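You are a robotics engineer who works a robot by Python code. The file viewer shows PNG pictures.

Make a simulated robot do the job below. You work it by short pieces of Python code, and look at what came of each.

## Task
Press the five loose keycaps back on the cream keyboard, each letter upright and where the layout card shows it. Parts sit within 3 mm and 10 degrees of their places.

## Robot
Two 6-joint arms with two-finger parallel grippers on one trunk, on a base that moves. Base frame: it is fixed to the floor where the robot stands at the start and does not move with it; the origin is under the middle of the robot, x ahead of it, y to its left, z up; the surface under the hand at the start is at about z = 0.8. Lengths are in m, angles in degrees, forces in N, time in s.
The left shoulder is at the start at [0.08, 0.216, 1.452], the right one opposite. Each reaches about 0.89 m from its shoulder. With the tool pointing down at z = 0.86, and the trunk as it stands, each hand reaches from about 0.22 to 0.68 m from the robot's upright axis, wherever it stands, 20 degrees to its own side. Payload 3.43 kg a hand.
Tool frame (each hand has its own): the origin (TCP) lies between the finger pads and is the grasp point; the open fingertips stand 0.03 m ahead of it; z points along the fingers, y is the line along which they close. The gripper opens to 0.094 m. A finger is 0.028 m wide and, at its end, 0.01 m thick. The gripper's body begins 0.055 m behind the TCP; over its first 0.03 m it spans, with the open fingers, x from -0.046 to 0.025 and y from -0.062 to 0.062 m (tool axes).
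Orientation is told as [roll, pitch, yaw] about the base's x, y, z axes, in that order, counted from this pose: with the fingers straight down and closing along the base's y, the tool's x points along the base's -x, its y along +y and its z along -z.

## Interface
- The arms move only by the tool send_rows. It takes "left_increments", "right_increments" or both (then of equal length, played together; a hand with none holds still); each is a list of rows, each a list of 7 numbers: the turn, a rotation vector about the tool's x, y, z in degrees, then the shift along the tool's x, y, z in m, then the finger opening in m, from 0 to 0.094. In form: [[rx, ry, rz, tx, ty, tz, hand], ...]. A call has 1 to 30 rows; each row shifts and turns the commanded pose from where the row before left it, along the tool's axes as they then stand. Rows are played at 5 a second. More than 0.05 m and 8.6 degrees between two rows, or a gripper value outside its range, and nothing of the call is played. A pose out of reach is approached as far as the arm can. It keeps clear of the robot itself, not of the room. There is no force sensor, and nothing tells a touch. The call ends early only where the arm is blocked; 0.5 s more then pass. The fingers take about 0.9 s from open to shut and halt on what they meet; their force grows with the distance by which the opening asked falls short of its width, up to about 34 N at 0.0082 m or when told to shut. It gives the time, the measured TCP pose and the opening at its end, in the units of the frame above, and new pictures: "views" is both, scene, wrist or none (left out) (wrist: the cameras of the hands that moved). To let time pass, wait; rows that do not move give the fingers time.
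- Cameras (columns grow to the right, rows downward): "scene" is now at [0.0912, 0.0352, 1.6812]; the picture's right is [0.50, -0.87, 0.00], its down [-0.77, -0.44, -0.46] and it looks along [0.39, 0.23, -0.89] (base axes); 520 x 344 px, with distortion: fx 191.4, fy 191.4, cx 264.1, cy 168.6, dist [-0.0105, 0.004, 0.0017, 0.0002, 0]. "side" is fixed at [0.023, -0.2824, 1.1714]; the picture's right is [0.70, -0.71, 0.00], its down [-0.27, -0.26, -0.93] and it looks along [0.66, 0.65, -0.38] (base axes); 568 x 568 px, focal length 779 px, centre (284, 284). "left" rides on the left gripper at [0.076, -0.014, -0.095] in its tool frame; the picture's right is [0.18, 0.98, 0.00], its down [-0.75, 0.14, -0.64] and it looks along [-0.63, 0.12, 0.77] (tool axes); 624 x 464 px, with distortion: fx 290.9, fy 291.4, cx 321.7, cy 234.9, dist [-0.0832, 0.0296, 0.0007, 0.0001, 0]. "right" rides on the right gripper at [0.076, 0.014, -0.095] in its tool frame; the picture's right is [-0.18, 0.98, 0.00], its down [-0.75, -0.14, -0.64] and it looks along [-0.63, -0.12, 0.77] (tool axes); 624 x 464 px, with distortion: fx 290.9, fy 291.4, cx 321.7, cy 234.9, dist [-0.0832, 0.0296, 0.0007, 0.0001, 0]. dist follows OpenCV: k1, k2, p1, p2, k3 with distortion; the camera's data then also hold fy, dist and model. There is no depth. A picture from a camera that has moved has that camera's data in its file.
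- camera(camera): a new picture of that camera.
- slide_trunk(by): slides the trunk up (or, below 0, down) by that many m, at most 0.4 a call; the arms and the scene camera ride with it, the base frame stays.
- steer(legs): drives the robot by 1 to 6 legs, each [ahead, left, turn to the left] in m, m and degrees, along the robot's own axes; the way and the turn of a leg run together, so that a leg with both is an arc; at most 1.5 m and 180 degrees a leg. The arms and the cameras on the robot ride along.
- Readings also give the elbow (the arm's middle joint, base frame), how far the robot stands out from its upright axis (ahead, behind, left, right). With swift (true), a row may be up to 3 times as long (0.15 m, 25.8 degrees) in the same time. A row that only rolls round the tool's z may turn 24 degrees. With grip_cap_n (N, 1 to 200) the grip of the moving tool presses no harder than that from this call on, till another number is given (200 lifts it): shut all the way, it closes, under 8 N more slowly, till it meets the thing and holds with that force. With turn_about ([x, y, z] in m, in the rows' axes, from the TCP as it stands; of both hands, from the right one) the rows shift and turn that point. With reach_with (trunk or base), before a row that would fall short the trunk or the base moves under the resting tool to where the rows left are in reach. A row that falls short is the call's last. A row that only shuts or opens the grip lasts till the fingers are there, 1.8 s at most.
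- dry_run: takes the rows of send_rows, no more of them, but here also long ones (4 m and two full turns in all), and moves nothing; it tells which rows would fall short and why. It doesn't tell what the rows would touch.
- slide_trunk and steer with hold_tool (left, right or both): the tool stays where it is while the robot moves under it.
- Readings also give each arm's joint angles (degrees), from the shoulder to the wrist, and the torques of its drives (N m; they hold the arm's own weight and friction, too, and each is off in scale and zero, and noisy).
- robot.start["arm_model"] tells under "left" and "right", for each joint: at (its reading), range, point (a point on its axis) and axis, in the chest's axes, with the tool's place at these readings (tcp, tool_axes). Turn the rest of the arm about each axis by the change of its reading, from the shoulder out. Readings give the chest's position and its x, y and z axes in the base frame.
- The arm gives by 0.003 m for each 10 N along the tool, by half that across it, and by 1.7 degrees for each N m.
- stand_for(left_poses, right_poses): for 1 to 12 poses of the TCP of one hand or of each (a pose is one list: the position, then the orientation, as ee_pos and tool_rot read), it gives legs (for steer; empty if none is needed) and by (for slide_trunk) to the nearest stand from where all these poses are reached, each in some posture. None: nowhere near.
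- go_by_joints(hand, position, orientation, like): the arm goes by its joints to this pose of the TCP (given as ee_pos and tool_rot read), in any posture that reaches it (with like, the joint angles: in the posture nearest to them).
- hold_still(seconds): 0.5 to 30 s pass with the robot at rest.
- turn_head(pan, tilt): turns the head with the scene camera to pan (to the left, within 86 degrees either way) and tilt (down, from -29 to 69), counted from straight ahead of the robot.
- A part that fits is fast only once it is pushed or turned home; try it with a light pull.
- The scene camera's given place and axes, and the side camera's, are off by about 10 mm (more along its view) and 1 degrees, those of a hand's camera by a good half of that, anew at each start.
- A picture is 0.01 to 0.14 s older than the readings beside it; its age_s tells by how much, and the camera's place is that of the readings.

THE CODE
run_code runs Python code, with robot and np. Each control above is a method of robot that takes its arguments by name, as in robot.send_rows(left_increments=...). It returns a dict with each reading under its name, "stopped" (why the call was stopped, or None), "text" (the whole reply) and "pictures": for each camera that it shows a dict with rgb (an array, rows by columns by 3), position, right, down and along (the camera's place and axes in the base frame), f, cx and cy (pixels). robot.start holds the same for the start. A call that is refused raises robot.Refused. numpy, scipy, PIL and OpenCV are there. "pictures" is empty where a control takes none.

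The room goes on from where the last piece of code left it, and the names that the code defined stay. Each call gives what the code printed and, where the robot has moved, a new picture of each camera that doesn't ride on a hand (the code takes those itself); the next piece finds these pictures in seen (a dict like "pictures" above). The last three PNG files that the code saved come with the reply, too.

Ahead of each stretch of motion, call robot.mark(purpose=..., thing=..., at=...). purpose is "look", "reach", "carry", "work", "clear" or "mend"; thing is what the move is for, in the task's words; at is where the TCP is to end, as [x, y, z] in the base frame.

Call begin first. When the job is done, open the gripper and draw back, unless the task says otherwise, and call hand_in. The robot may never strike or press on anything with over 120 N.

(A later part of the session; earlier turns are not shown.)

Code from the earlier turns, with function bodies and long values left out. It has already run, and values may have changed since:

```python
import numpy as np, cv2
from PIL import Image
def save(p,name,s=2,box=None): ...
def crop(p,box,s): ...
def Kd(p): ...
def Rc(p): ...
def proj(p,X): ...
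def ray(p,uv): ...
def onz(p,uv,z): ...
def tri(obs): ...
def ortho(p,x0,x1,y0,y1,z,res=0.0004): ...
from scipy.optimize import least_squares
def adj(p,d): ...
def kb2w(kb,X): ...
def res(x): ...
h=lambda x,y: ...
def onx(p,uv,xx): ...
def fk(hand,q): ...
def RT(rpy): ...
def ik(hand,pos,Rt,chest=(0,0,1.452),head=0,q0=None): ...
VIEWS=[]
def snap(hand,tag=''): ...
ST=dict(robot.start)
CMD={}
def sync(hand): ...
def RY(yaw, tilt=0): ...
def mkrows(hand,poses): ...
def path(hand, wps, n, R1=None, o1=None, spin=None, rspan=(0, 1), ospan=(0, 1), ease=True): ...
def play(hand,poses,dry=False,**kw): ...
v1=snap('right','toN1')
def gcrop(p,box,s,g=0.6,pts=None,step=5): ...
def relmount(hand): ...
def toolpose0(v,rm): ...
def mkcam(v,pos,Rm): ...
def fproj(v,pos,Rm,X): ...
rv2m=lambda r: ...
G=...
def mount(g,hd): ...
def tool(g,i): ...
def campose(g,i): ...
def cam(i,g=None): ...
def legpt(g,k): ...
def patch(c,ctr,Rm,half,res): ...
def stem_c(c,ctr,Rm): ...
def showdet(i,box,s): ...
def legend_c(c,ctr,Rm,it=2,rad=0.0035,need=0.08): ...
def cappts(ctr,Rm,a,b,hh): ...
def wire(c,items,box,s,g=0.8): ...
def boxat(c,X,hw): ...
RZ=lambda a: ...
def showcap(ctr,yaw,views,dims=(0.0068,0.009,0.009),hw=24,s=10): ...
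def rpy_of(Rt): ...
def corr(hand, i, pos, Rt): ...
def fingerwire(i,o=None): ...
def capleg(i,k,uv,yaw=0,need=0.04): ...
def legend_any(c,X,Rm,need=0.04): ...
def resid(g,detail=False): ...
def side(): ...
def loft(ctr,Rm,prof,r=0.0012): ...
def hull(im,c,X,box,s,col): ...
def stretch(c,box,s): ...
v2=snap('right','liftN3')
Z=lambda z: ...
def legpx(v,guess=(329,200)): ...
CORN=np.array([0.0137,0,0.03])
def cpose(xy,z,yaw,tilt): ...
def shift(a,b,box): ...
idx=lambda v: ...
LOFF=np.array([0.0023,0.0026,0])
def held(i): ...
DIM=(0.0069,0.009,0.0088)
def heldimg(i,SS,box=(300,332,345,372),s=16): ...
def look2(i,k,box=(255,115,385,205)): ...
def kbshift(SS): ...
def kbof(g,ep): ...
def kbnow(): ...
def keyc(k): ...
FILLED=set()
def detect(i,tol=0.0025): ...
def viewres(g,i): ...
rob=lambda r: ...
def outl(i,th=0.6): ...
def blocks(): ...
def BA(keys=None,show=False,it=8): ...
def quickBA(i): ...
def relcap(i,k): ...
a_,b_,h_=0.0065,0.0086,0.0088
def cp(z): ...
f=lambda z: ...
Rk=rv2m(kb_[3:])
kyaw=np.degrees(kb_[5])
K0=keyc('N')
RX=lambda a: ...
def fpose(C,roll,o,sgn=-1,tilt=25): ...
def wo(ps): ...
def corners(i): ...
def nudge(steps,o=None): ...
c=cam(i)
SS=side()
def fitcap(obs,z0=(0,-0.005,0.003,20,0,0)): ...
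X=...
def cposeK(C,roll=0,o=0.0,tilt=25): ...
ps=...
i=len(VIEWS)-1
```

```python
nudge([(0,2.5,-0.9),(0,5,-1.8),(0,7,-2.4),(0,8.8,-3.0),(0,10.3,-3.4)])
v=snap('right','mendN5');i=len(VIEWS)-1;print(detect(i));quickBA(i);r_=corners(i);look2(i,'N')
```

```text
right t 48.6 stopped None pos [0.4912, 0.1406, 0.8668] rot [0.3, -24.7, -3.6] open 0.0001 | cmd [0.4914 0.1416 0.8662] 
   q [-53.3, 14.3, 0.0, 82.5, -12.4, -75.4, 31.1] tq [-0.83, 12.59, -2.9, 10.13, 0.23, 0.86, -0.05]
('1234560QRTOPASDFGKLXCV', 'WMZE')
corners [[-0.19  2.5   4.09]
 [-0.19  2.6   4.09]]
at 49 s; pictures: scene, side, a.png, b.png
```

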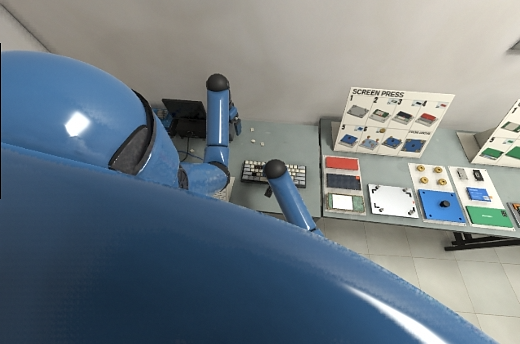

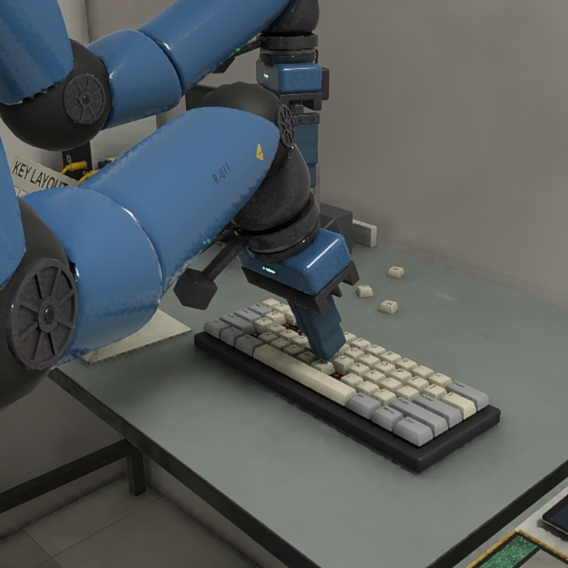

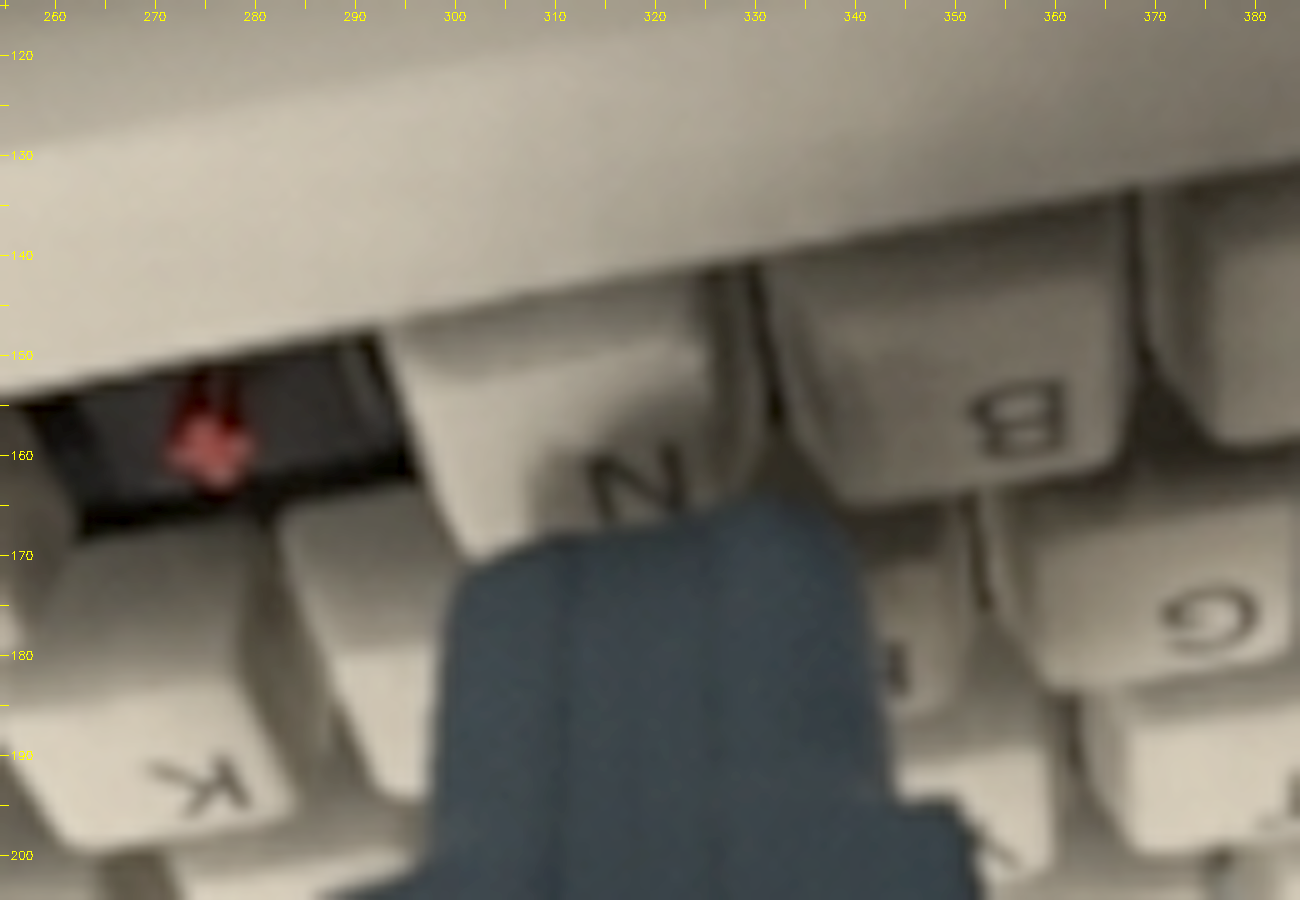

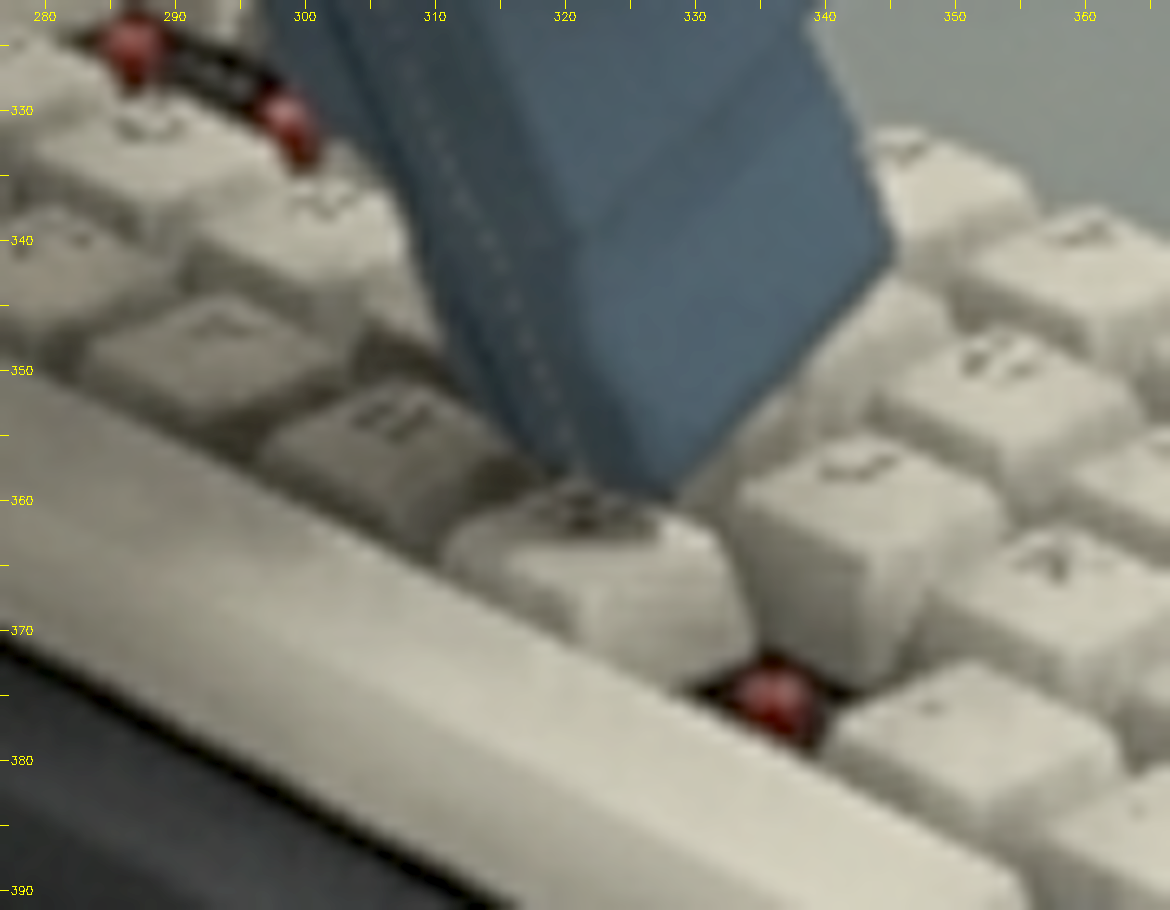

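```python
def capstate(i,k,SS=None,guess=0.001):
    SS=side() if SS is None else SS;kb=kbnow();Rk=rv2m(kb[3:]);X0=keyc(k)+Rk@[0.0023,0.0025,guess]
    a=legend_any(cam(i),X0,Rk);b=legend_any(SS,X0,Rk)
    print('legend px',None if a is None else a[0],None if b is None else b[0])
    if a is not None and b is not None:
        X,r=tri([(cam(i),a[0]),(SS,b[0])]);print('legend rel key centre',(X-keyc(k))@Rk*1000,r)
    for q in(a,b):
        if q is not None:print('  if flush:',(onz(cam(i) if q is a else SS,q[0],keyc(k)[2])[0]-keyc(k))@Rk*1000)
    return SS
SS=capstate(i,'N');c=cam(i)
it=[(cappts(keyc(k),Rk,0.0067,0.0088,0.0088),(255,0,0)) for k in 'NB']
Image.fromarray(np.hstack([wire(c,it,(285,130,375,185),9,0.6),wire(SS,it,(290,335,345,390),9,0.6)])).save('a.png')
X,r=tri([(c,(318.3,163)),(SS,(321.3,360.7))]);print((X-K0)@Rk*1000,r)
print({k:np.round((G['off']+G['l'+k])*1000,1).tolist() for k in 'BHRUKXCV'})
```

```text
legend px None [321.4108 361.2117]
  if flush: [ 1.2499  2.1586 -0.0023]
[1.4715 2.4528 0.4455] [array([-0. , -0.2]), array([ 0.1, -0.1])]
{'B': [2.1, 2.8], 'H': [2.2, 2.7], 'R': [2.6, 2.8], 'U': [1.8, 2.9], 'K': [2.1, 3.1], 'X': [2.3, 2.7], 'C': [2.2, 3.0], 'V': [2.3, 2.7]}
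at 49 s; pictures: a.png
```

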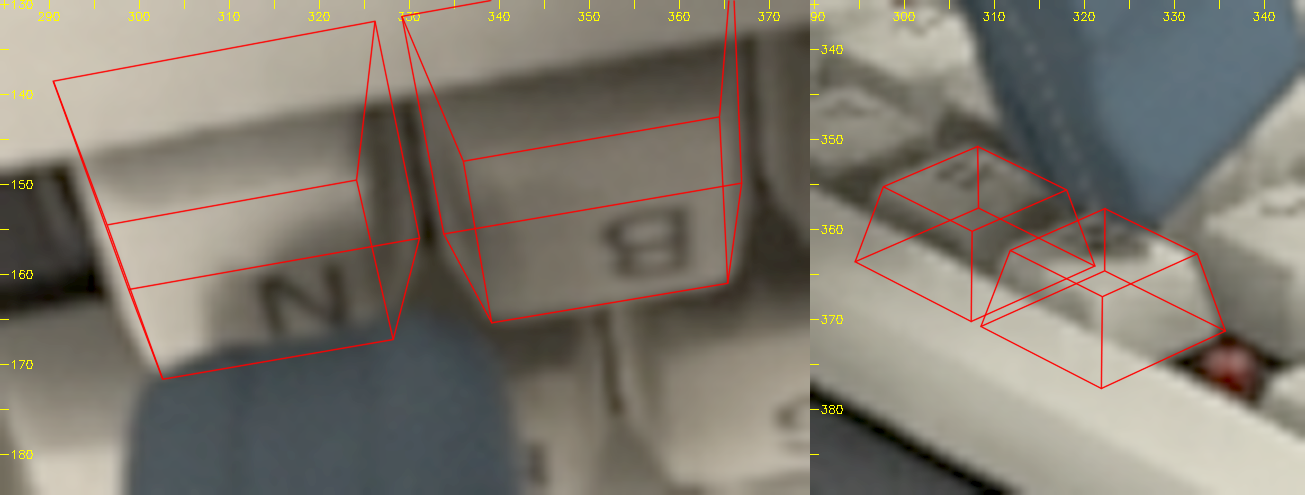

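```python
robot.mark(purpose='work',thing='N keycap',at=cposeK((0,0,-0.5))[0].tolist())
nudge([(0,-2,-1),(0,-3,-2.8),(0,-3,-4.5),(0,-3,-6),(0,-3,-7.5),(0,-3,-7.5)])
v=snap('right','pressN');i=len(VIEWS)-1;print(detect(i));quickBA(i);r_=corners(i);look2(i,'N');print(kbshift(side()))
```

```text
right t 49.8 stopped None pos [0.4923, 0.1376, 0.8619] rot [0.3, -24.9, -3.7] open 0.0001 | cmd [0.4912 0.1386 0.8587] 
   q [-52.9, 14.1, 0.0, 82.2, -12.2, -74.6, 30.7] tq [-0.17, 9.27, -2.48, 6.01, 0.49, 0.6, 0.01]
('1234560QRTYOPASDFGHKLXCVB', 'WMZE')
corners [[-0.35 -0.74  0.7 ]
 [-0.35 -0.64  0.7 ]]
[(array([0.4736, 0.2523, 0.82  ]), array([-0.0001,  0.001 ,  0.    ])), (array([ 0.4844, -0.0042,  0.82  ]), array([-0.0001,  0.001 ,  0.    ]))]
at 50 s; pictures: scene, side, a.png, b.png
```

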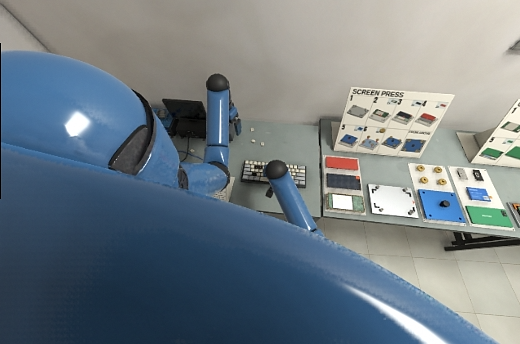

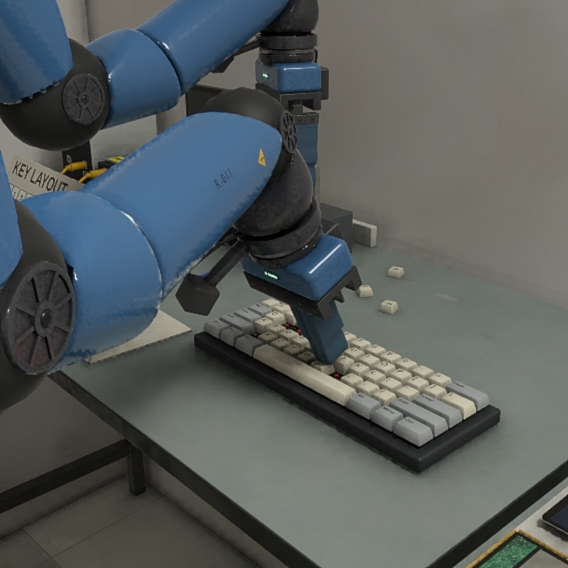

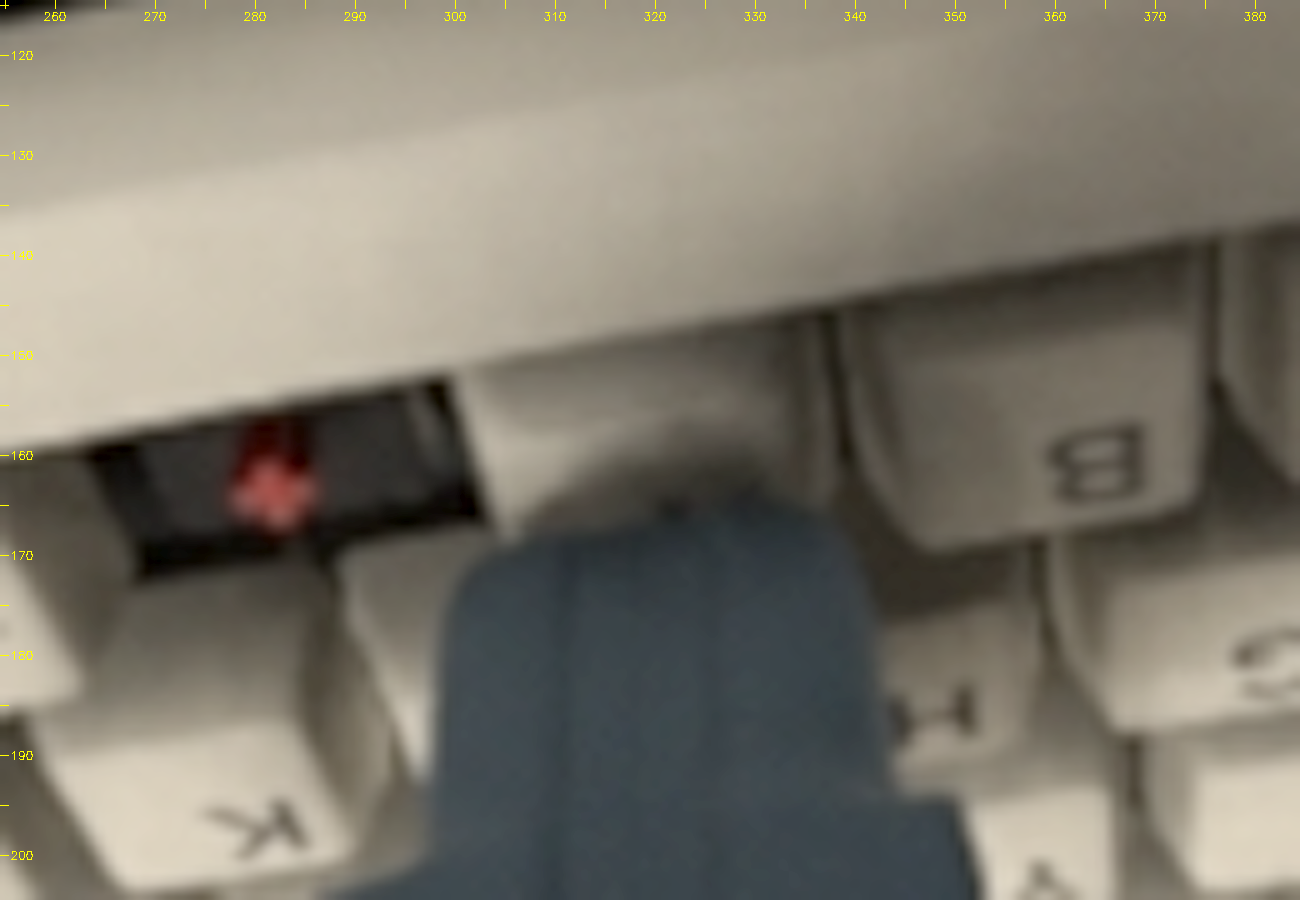

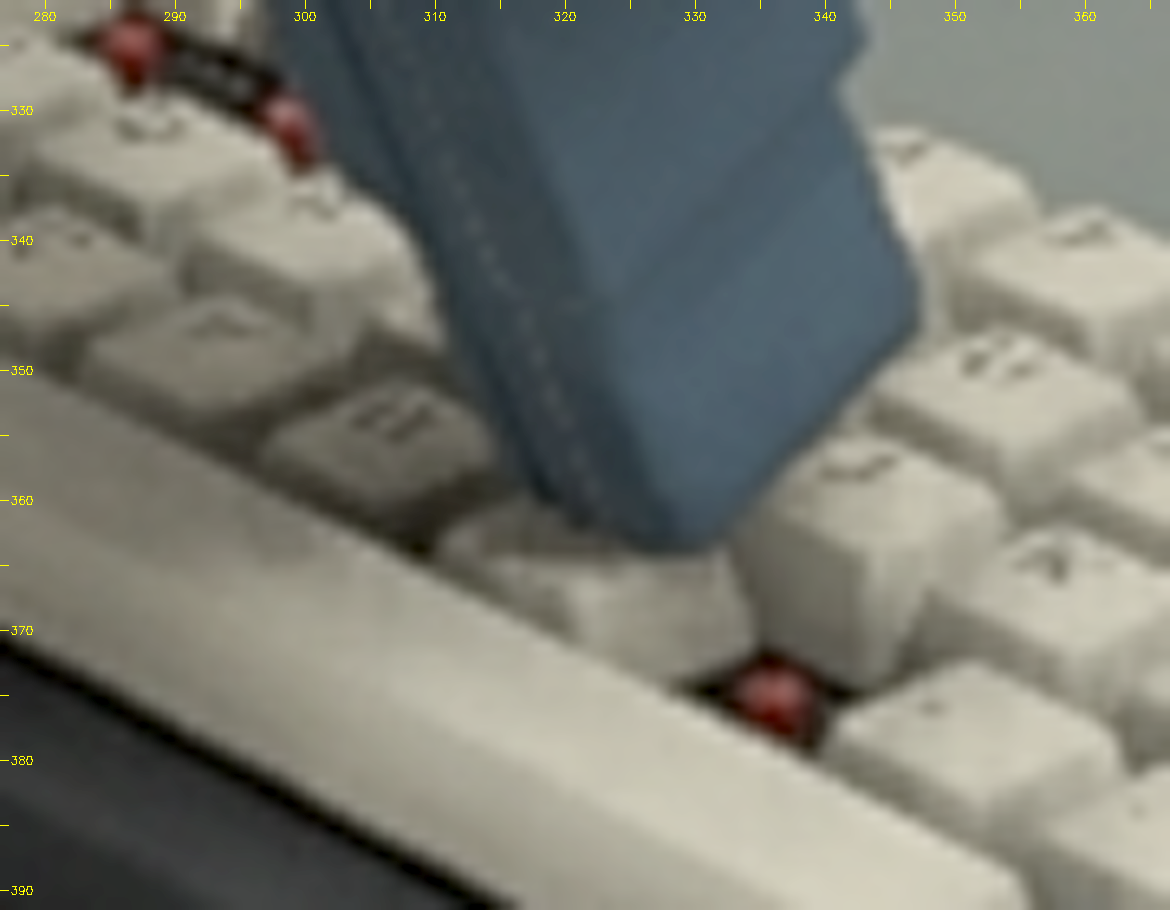

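```python
S12=side();v12=v
nudge([(0,0,-1.5),(0,0,-3),(0,0,-3)])
v=snap('right','pressN2');i=len(VIEWS)-1;print(detect(i));quickBA(i);r_=corners(i);S22=side()
for bx in((318,366,336,374),(338,354,356,366),(298,350,312,362)):print(bx,shift(SS,S12,bx),shift(S12,S22,bx))
Image.fromarray(np.hstack([gcrop(a,(303,350,343,380),11,0.6) for a in(SS,S12,S22)])).save('a.png')
```

```text
right t 50.5 stopped None pos [0.4922, 0.1377, 0.8618] rot [0.3, -24.9, -3.7] open 0.0001 | cmd [0.4912 0.1386 0.8557] 
   q [-53.0, 14.2, 0.0, 81.9, -12.4, -74.4, 30.9] tq [-0.99, 7.15, -2.66, 3.53, 1.06, 0.23, 0.05]
('1234560QRTYPASDFGHKLXCV', 'WMZE')
corners [[-0.25 -0.74  0.52]
 [-0.25 -0.64  0.52]]
(318, 366, 336, 374) (array([0.0274, 0.0612]), 0.9432973442986154) (array([-0.0133,  0.016 ]), 0.9975829211743358)
(338, 354, 356, 366) (array([0.3538, 0.1155]), 0.9342865656607106) (array([-0.0403, -0.0175]), 0.9968849130728887)
(298, 350, 312, 362) (array([-0.1765, -0.1415]), 0.8778131807525371) (array([ 0.019 , -0.0089]), 0.9963767193044244)
at 51 s; pictures: scene, side, a.png
```

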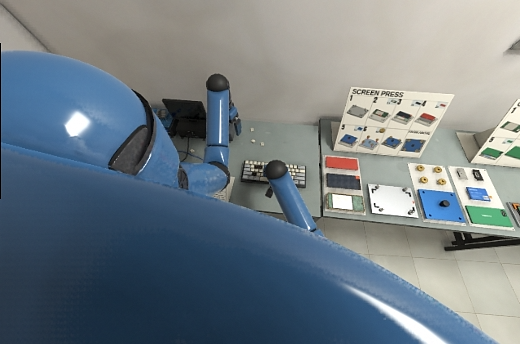

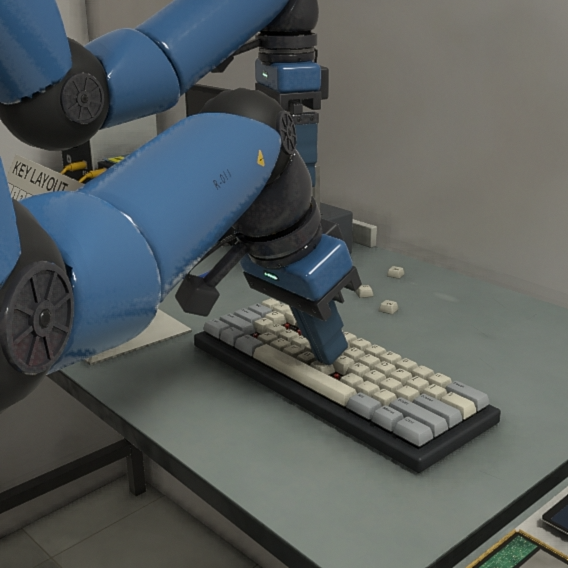

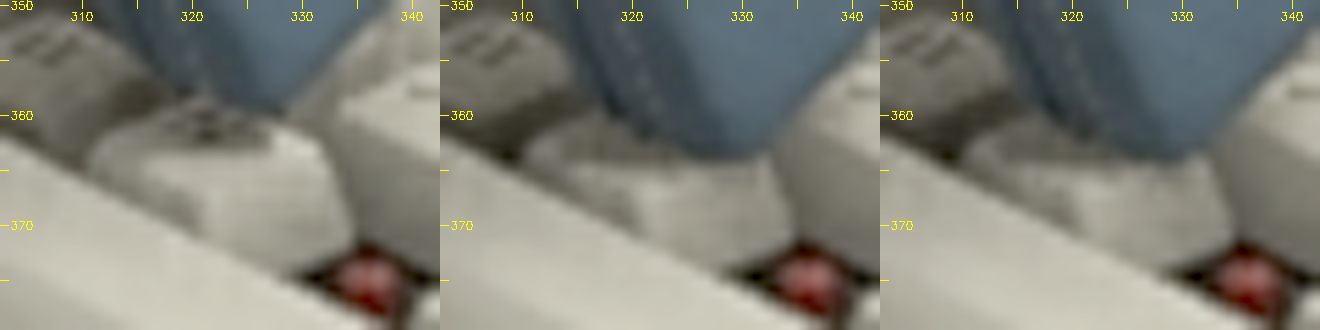

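```python
FILLED.add('N')
CH=np.array([0.034,0.176,1.3935]);HD=-26.75
def boxpts(lo,hi,n=4):
    g=np.stack(np.meshgrid(*[np.linspace(a,b,n) for a,b in zip(lo,hi)],indexing='ij'),-1).reshape(-1,3);return g
def handpts(hand):
    cy=-0.012 if hand=='left' else 0.013
    return np.r_[boxpts((-0.046,-0.062,-0.085),(0.025,0.062,-0.055),6),boxpts((-0.06,-0.045,-0.135),(0.035,0.045,-0.085)),boxpts((0.06,cy-0.02,-0.125),(0.105,cy+0.02,-0.08)),boxpts((-0.045,-0.045,-0.25),(0.045,0.045,-0.135)),boxpts((-0.014,-0.032,-0.055),(0.014,0.032,0.005))]
def dbox(Q,lo,hi):return np.linalg.norm(np.maximum(np.maximum(np.array(lo)-Q,Q-np.array(hi)),0),axis=1).min()
cardpts=np.array([np.array([0.371,0.338,0.8])*(1-t)+np.array([0.446,0.328,0.9405])*t+s_*np.array([0.033,0.331,0]) for t in np.linspace(0,1,15) for s_ in np.linspace(0,1,35)])
OBS={'wall':((0.845,-1,0),(1,2,2)),'dock':((0.70,0.36,0.8),(0.80,0.48,0.868)),'hdd':((0.735,0.375,0.8),(0.76,0.455,0.932)),'monb':((0.705,0.495,0.8),(0.81,0.64,0.878)),'screen':((0.735,0.455,0.8),(0.77,0.66,1.012)),'plug1':((0.655,0.405,0.84),(0.70,0.425,0.86)),'plug2':((0.66,0.55,0.84),(0.71,0.577,0.862)),'foot':((0.37,0.325,0.8),(0.50,0.66,0.803))}
def clear(hand,p,Rt):
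    Q=handpts(hand)@Rt.T+p;d={k:dbox(Q,*b) for k,b in OBS.items()};d['card']=np.linalg.norm(Q[:,None]-cardpts[None],axis=2).min()
    k=min(d,key=d.get);return k,int(d[k]*1000)
def corn(tilt):return np.array([0.0137*np.sign(tilt),0,0.03])
def gpose(xy,z,yaw,tilt):
    Rt=RY(yaw,tilt);return np.r_[xy,z]-Rt@corn(tilt),Rt
def ikq(hand,p,Rt,yaw):
    az=np.degrees(np.arctan2(p[1]-0.333,p[0]-0.2));q7=(yaw-az+180)%360-180
    return ik(hand,p,Rt,CH,HD,[az-HD,15,0,80,0,-95,q7])
CAPS={'E':(np.array([0.698,0.257]),-35),'W':(np.array([0.6815,0.208]),-167),'M':(np.array([0.774,0.2685]),-165),'Z':(np.array([0.619,0.552]),-127)}
wrap=lambda a:(a+180)%360-180
for k,(xy,cy) in CAPS.items():
    print(k)
    for n in range(4):
        for tilt in(22,-22):
            o=[];ok=True
            for pos,yw,zs_ in((xy,wrap(cy+90*n),(0.805,0.85)),(keyc(k)[:2],wrap(kyaw+90*n),(0.83,0.86))):
                for z in zs_:
                    p,Rt=gpose(pos,z,yw,tilt);q,e,el=ikq('left',p,Rt,yw)
                    if e>2e-3 or abs(q[5])>114 or abs(q[6])>171:ok=False
                    if z==zs_[0]:o.append((round(yw),np.round(q[[1,3,4,5,6]]).astype(int).tolist(),clear('left',p,Rt)))
            print('  ','OK ' if ok else 'no ',tilt,o)
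```

```text
E
   OK  22 [(-35, [13, 80, 11, -74, -32], ('dock', 30)), (-4, [-11, 112, -8, -80, 21], ('card', 67))]
   no  -22 [(-35, [44, 28, -8, -93, -22], ('wall', 11)), (-4, [11, 86, 6, -119, 16], ('foot', 105))]
   no  22 [(55, [19, 71, -21, -83, 73], ('dock', 72)), (86, [4, 95, -21, -109, 112], ('card', 97))]
   OK  -22 [(55, [33, 48, 18, -94, 56], ('hdd', 17)), (86, [-2, 103, 22, -98, 98], ('card', 54))]
   no  22 [(145, [44, 28, -8, -93, 158], ('wall', 11)), (176, [11, 86, 6, -119, -164], ('card', 90))]
   OK  -22 [(145, [13, 80, 11, -74, 148], ('dock', 24)), (176, [-11, 112, -8, -80, -159], ('card', 59))]
   OK  22 [(-125, [33, 48, 18, -94, -124], ('hdd', 0)), (-94, [-2, 103, 22, -98, -82], ('card', 63))]
   no  -22 [(-125, [19, 71, -21, -83, -107], ('hdd', 53)), (-94, [4, 95, -21, -109, -68], ('card', 86))]
W
   OK  22 [(-167, [41, 34, 9, -96, -157], ('wall', 22)), (-4, [-12, 113, -7, -79, 18], ('card', 54))]
   no  -22 [(-167, [12, 81, -12, -75, -147], ('wall', 94)), (-4, [11, 87, 5, -120, 13], ('foot', 91))]
   OK  22 [(-77, [18, 73, 21, -84, -72], ('dock', 48)), (86, [3, 97, -21, -109, 110], ('card', 79))]
   OK  -22 [(-77, [32, 50, -18, -95, -55], ('wall', 86)), (86, [-2, 103, 22, -99, 95], ('card', 43))]
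   no  22 [(13, [12, 81, -12, -75, 33], ('dock', 94)), (176, [11, 87, 5, -120, -167], ('card', 80))]
   OK  -22 [(13, [41, 34, 9, -96, 23], ('wall', 22)), (176, [-12, 113, -7, -79, -162], ('card', 43))]
   OK  22 [(103, [32, 50, -18, -95, 125], ('wall', 89)), (-94, [-2, 103, 22, -99, -85], ('card', 54))]
   OK  -22 [(103, [18, 73, 21, -84, 108], ('dock', 63)), (-94, [3, 97, -21, -109, -70], ('card', 78))]
M
   no  22 [(-165, [54, 12, 7, -79, -163], ('wall', 0)), (-4, [-9, 110, -14, -84, 40], ('card', 142))]
   no  -22 [(-165, [26, 61, -10, -67, -153], ('wall', 2)), (-4, [11, 87, 11, -117, 31], ('card', 153))]
   no  22 [(-75, [37, 41, 22, -74, -81], ('hdd', 0)), (86, [8, 91, -18, -113, 127], ('card', 181))]
   no  -22 [(-75, [53, 12, -20, -73, -56], ('wall', 0)), (86, [-5, 106, 20, -92, 114], ('card', 103))]
   no  22 [(15, [26, 61, -10, -67, 27], ('wall', 32)), (176, [11, 87, 11, -117, -149], ('card', 146))]
   no  -22 [(15, [54, 12, 7, -79, 17], ('wall', 0)), (176, [-9, 110, -14, -84, -140], ('card', 142))]
   no  22 [(105, [53, 12, -20, -73, 124], ('wall', 0)), (-94, [-5, 106, 20, -92, -66], ('card', 67))]
   no  -22 [(105, [37, 41, 22, -74, 99], ('hdd', 8)), (-94, [8, 91, -18, -113, -53], ('card', 142))]
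Z
   OK  22 [(-127, [34, 48, 8, -102, -158], ('plug2', 3)), (-4, [-18, 118, -7, -79, 19], ('card', 29))]
   no  -22 [(-127, [8, 87, -11, -76, -149], ('plug2', 7)), (-4, [5, 95, 5, -121, 14], ('card', 63))]
   no  22 [(-37, [14, 78, 21, -86, -74], ('plug2', 8)), (86, [-3, 103, -21, -110, 112], ('card', 66))]
   OK  -22 [(-37, [26, 60, -19, -98, -58], ('monb', 0)), (86, [-8, 109, 22, -100, 95], ('card', 14))]
   no  22 [(53, [8, 87, -11, -76, 31], ('plug2', 7)), (176, [5, 95, 5, -121, -166], ('card', 45))]
   OK  -22 [(53, [34, 48, 8, -102, 22], ('monb', 0)), (176, [-18, 118, -7, -79, -161], ('card', 28))]
   OK  22 [(143, [26, 60, -19, -98, 122], ('monb', 0)), (-94, [-8, 109, 22, -100, -85], ('card', 24))]
   no  -22 [(143, [14, 78, 21, -86, 106], ('plug2', 8)), (-94, [-3, 103, -21, -110, -68], ('card', 49))]
at 51 s; pictures: none, as the robot has not moved
```

```python
robot.mark(purpose='clear',thing='N keycap',at=[0.53,-0.09,0.99])
r=robot.slide_trunk(by=0.05);ST.update(r);print(r['stopped'],r['right_ee_pos'],r['left_ee_pos'],r['chest position'])
CH=np.array([0.034,0.176,1.4435])
for hd in('left','right'):sync(hd)
CMD['right'][2]=0.0
v=snap('right','offN');i=len(VIEWS)-1;print(detect(i));quickBA(i);SS=capstate(i,'N',guess=0)
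Image.fromarray(gcrop(v,(230,50,430,170),6,0.8)).save('a.png')
def play2(pl,pr,dry=False,**kw):
    a=mkrows('left',pl);b=mkrows('right',pr)
    if dry:print(robot.dry_run(left_increments=a,right_increments=b)['text']);return
    r=robot.send_rows(left_increments=a,right_increments=b,**kw);ST.update(r);CMD['left']=list(pl[-1]);CMD['right']=list(pr[-1])
    for hand in('left','right'):print(hand,'t',r['clock'],'stopped',r['stopped'],'pos',r[hand+'_ee_pos'],'rot',r[hand+'_tool_rot'],'open',r[hand+'_opening'],'| cmd',np.round(CMD[hand][0],4),'\n   q',r[hand+'_joint angles'],'tq',r[hand+'_joint torques'])
TILT=23
pE,RE=gpose(CAPS['E'][0],0.805,-35,TILT)
pl=path('left',[pE+[-0.015,0.025,0.1]],7,RY(-33,14),0.06)
pr=path('right',[CMD['right'][0]+[0,-0.03,0.05],[0.53,-0.1,1.0]],7,RY(-20),0.094)
play2(pl,pr,dry=True);print([clear('left',p,R_) for p,R_,o in pl])
```

```text
None [0.4932, 0.1381, 0.9048] [0.669, 0.3551, 1.0126] [0.0355, 0.1742, 1.4435]
('12345690QRTYUIOPASDFGHJKLXCVB', 'WZEM')
legend px [318.9425 108.4041] [321.1234 361.2331]
legend rel key centre [ 1.8349  2.6913 -0.0794] [array([ 0. , -0.8]), array([ 0.3, -0.4])]
  if flush: [ 2.3421  2.5693 -0.0044]
  if flush: [ 1.0274  2.3071 -0.0018]
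every row is in reach
[('screen', 79), ('hdd', 71), ('hdd', 63), ('hdd', 61), ('hdd', 65), ('hdd', 71), ('hdd', 73)]
at 52 s; pictures: scene, side, a.png
```

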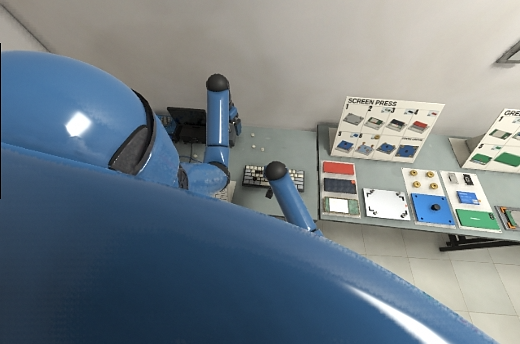

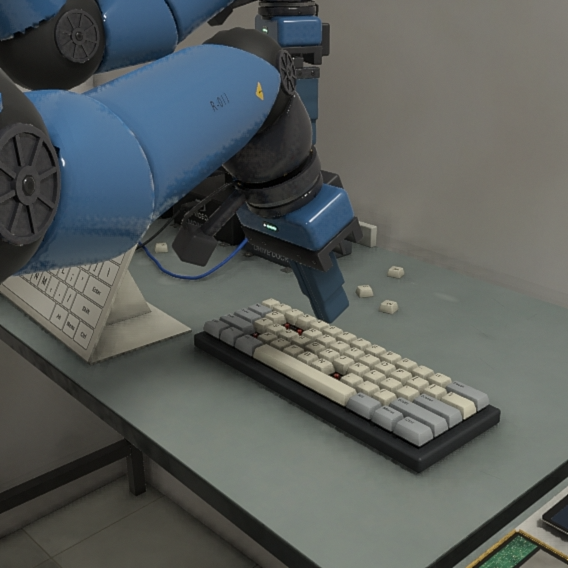

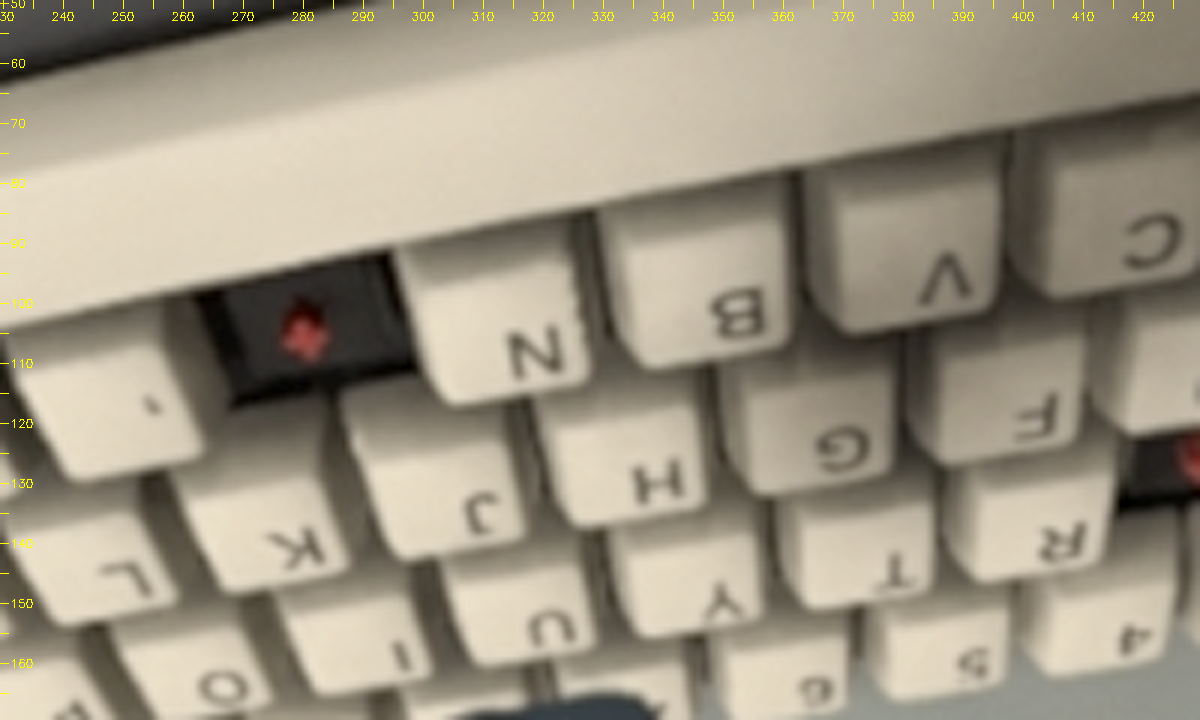

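```python
robot.mark(purpose='reach',thing='E keycap',at=pE.tolist())
play2(pl,pr)
v1=snap('left','toE1');print(detect(-1,0.003))
pH,RH=gpose(CAPS['E'][0],0.825,-35,TILT)
play('left',path('left',[pH+[0,0,0.03],pH],5,RH,0.03))
v2=snap('left','toE2');print(detect(-1,0.003))
save(v1,'a.png');save(v2,'b.png')
```

```text
Traceback (most recent call last):
  File "code57", line 3, in <module>
    play2(pl,pr)
    ~~~~~^^^^^^^
  File "code56", line 12, in play2
    r=robot.send_rows(left_increments=a,right_increments=b,**kw);ST.update(r);CMD['left']=list(pl[-1]);CMD['right']=list(pr[-1])
Refused: row 3 steps farther than a row can; nothing moved
at 52 s; pictures: scene, side
```

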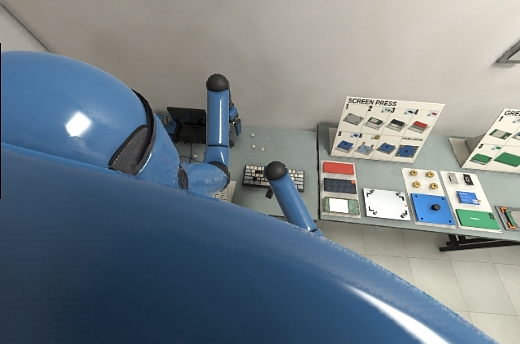

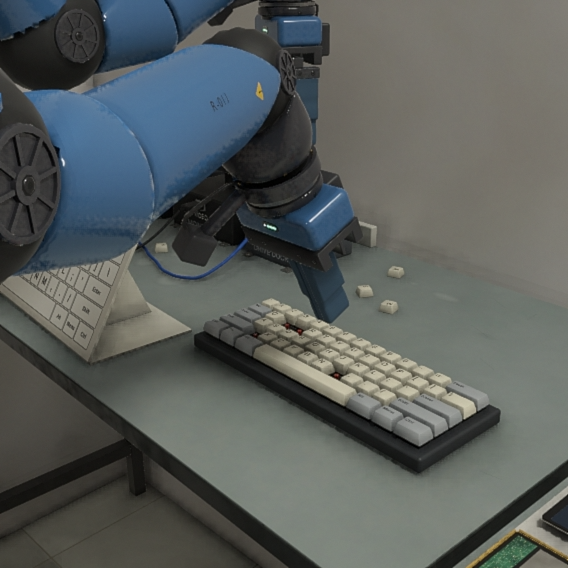

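```python
pl=path('left',[pE+[-0.015,0.025,0.1]],9,RY(-33,14),0.06)
pr=path('right',[CMD['right'][0]+[0,-0.03,0.05],[0.53,-0.1,1.0]],9,RY(-20),0.094)
play2(pl,pr)
v1=snap('left','toE1');print(detect(-1,0.003))
pH,RH=gpose(CAPS['E'][0],0.825,-35,TILT)
play('left',path('left',[pH+[0,0,0.03],pH],5,RH,0.03))
v2=snap('left','toE2');print(detect(-1,0.003))
save(v1,'a.png');save(v2,'b.png')
```

```text
left t 54.0 stopped None pos [0.6814, 0.2805, 0.9376] rot [-0.1, -14.1, -32.8] open 0.06 | cmd [0.6837 0.2815 0.938 ] 
   q [23.6, 13.5, 0.0, 89.7, 7.1, -90.9, -28.9] tq [0.24, 12.97, 0.03, 7.13, -0.08, 0.01, 0.08]
right t 54.0 stopped None pos [0.5296, -0.0996, 1.0013] rot [0.1, -0.1, -19.9] open 0.094 | cmd [ 0.53 -0.1   1.  ] 
   q [-21.6, 29.2, 0.0, 78.5, 0.0, -107.6, 14.8] tq [-0.92, 16.38, -2.47, 9.7, 0.45, 0.45, -0.02]
('', '')
left t 55.5 stopped None pos [0.6979, 0.2558, 0.8578] rot [-0.1, -23.0, -35.1] open 0.0301 | cmd [0.6987 0.2565 0.858 ] 
   q [22.7, 12.6, 0.0, 74.9, 12.7, -68.1, -33.8] tq [0.55, 12.36, -0.05, 7.13, 0.0, 0.31, 0.1]
('', '')
at 55 s; pictures: scene, side, a.png, b.png
```

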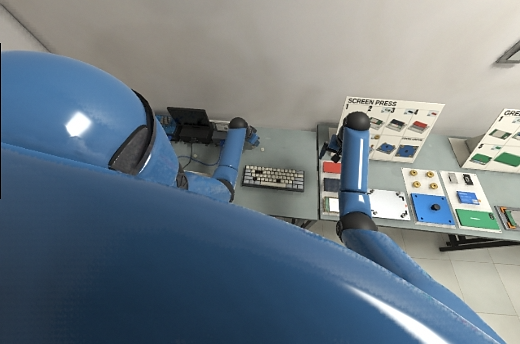

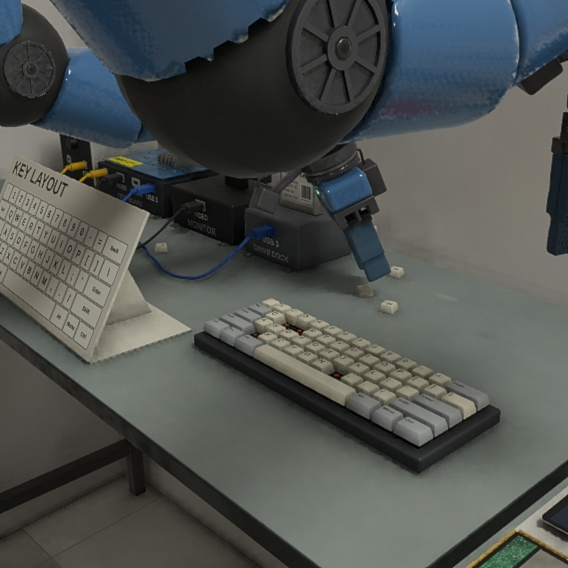

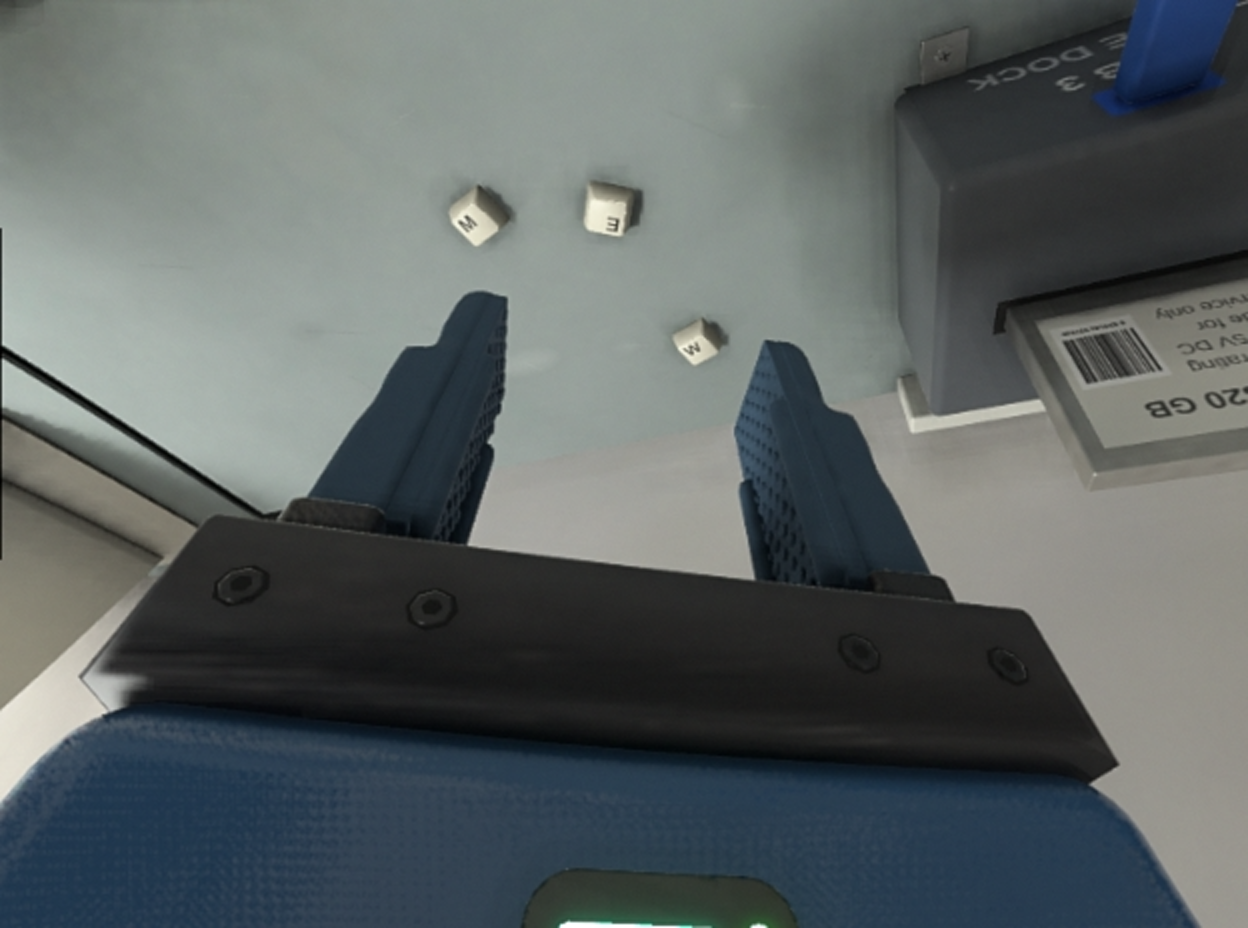

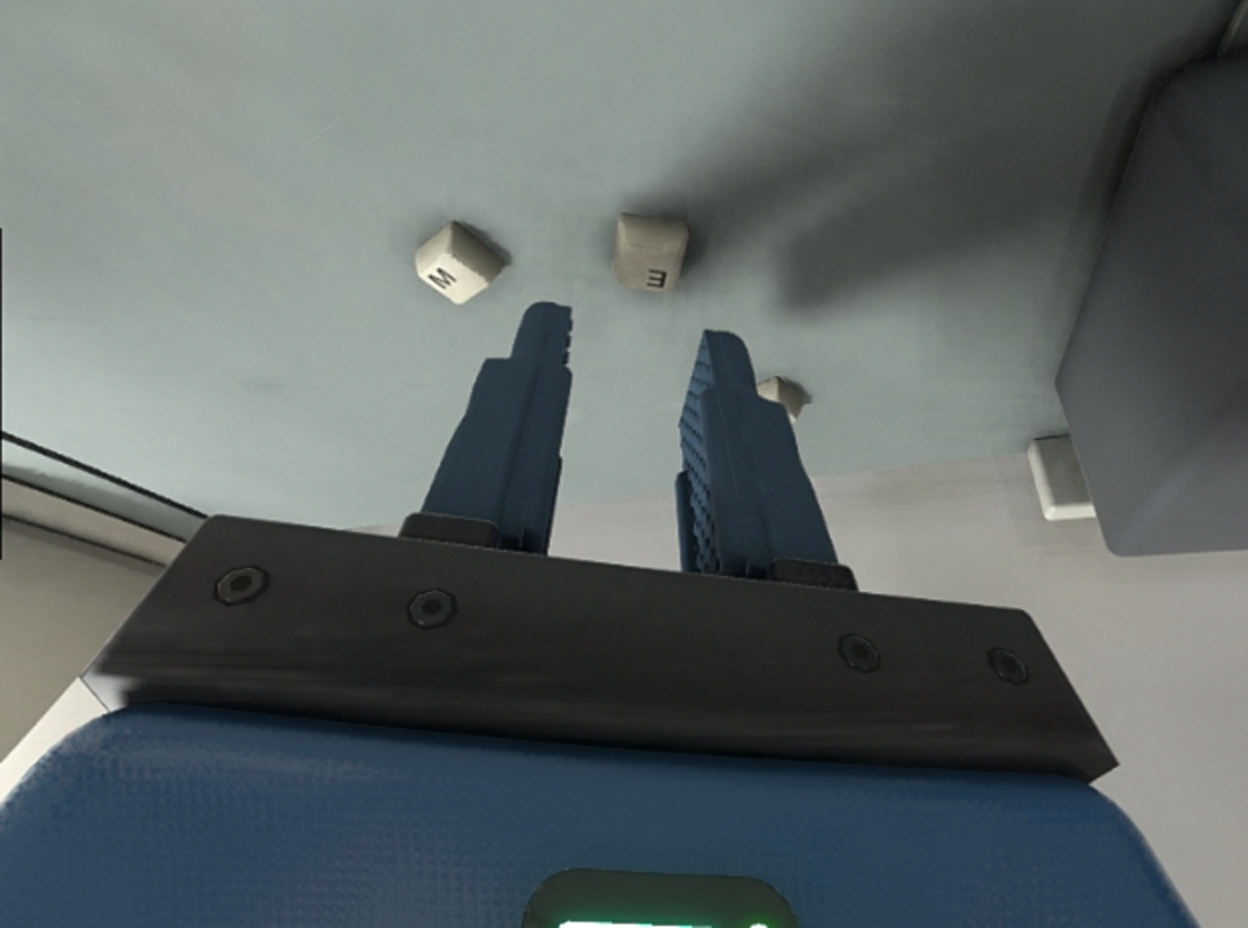

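```python
j1,j2=idx(v1),idx(v2)
# rename: near cap is M, far cap is W
G['cW'],G['cM']=G['cM'],G['cW']
for v_ in VIEWS:
    if 'caps' in v_:v_['caps']={{'W':'M','M':'W'}.get(k,k):u for k,u in v_['caps'].items()}
for j,ks in((j1,'MEW'),(j2,'ME')):
    for k in ks:capleg(j,k,proj(cam(j),[*G['c'+k],G['zcap'][0]])[0])
def top(j,k,yaw,half=0.014):
    return patch(cam(j),np.r_[G['c'+k],G['zcap'][0]]-RZ(yaw)@LOFF,RZ(yaw),half,0.00007)[0]
Image.fromarray(np.vstack([np.hstack([top(j1,'M',193),top(j1,'W',195),top(j1,'E',-35)]),np.hstack([top(j2,'M',193),top(j2,'W',195),top(j2,'E',-35)])])).save('a.png')
Image.fromarray(np.hstack([gcrop(VIEWS[1],(195,130,235,210),10),gcrop(VIEWS[1],(390,165,430,245),10),gcrop(v1,(230,135,270,215),10)])).save('b.png')
Image.fromarray(np.hstack([gcrop(v1,(360,160,400,240),10),gcrop(v2,(260,140,300,220),10),gcrop(v2,(330,155,370,235),10)])).save('c.png')
```

```text
48 M (array([233.3642, 111.2644]), array([0.6795, 0.2054, 0.8085]))
48 E (array([306.7391, 111.9232]), array([0.7017, 0.2581, 0.8085]))
48 W (array([346.2069, 174.1882]), array([0.7721, 0.2655, 0.8085]))
49 M (array([220.5031, 138.6984]), array([0.6799, 0.2054, 0.8085]))
49 E (array([328.921 , 138.9162]), array([0.702 , 0.2581, 0.8085]))
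at 55 s; pictures: a.png, b.png, c.png
```

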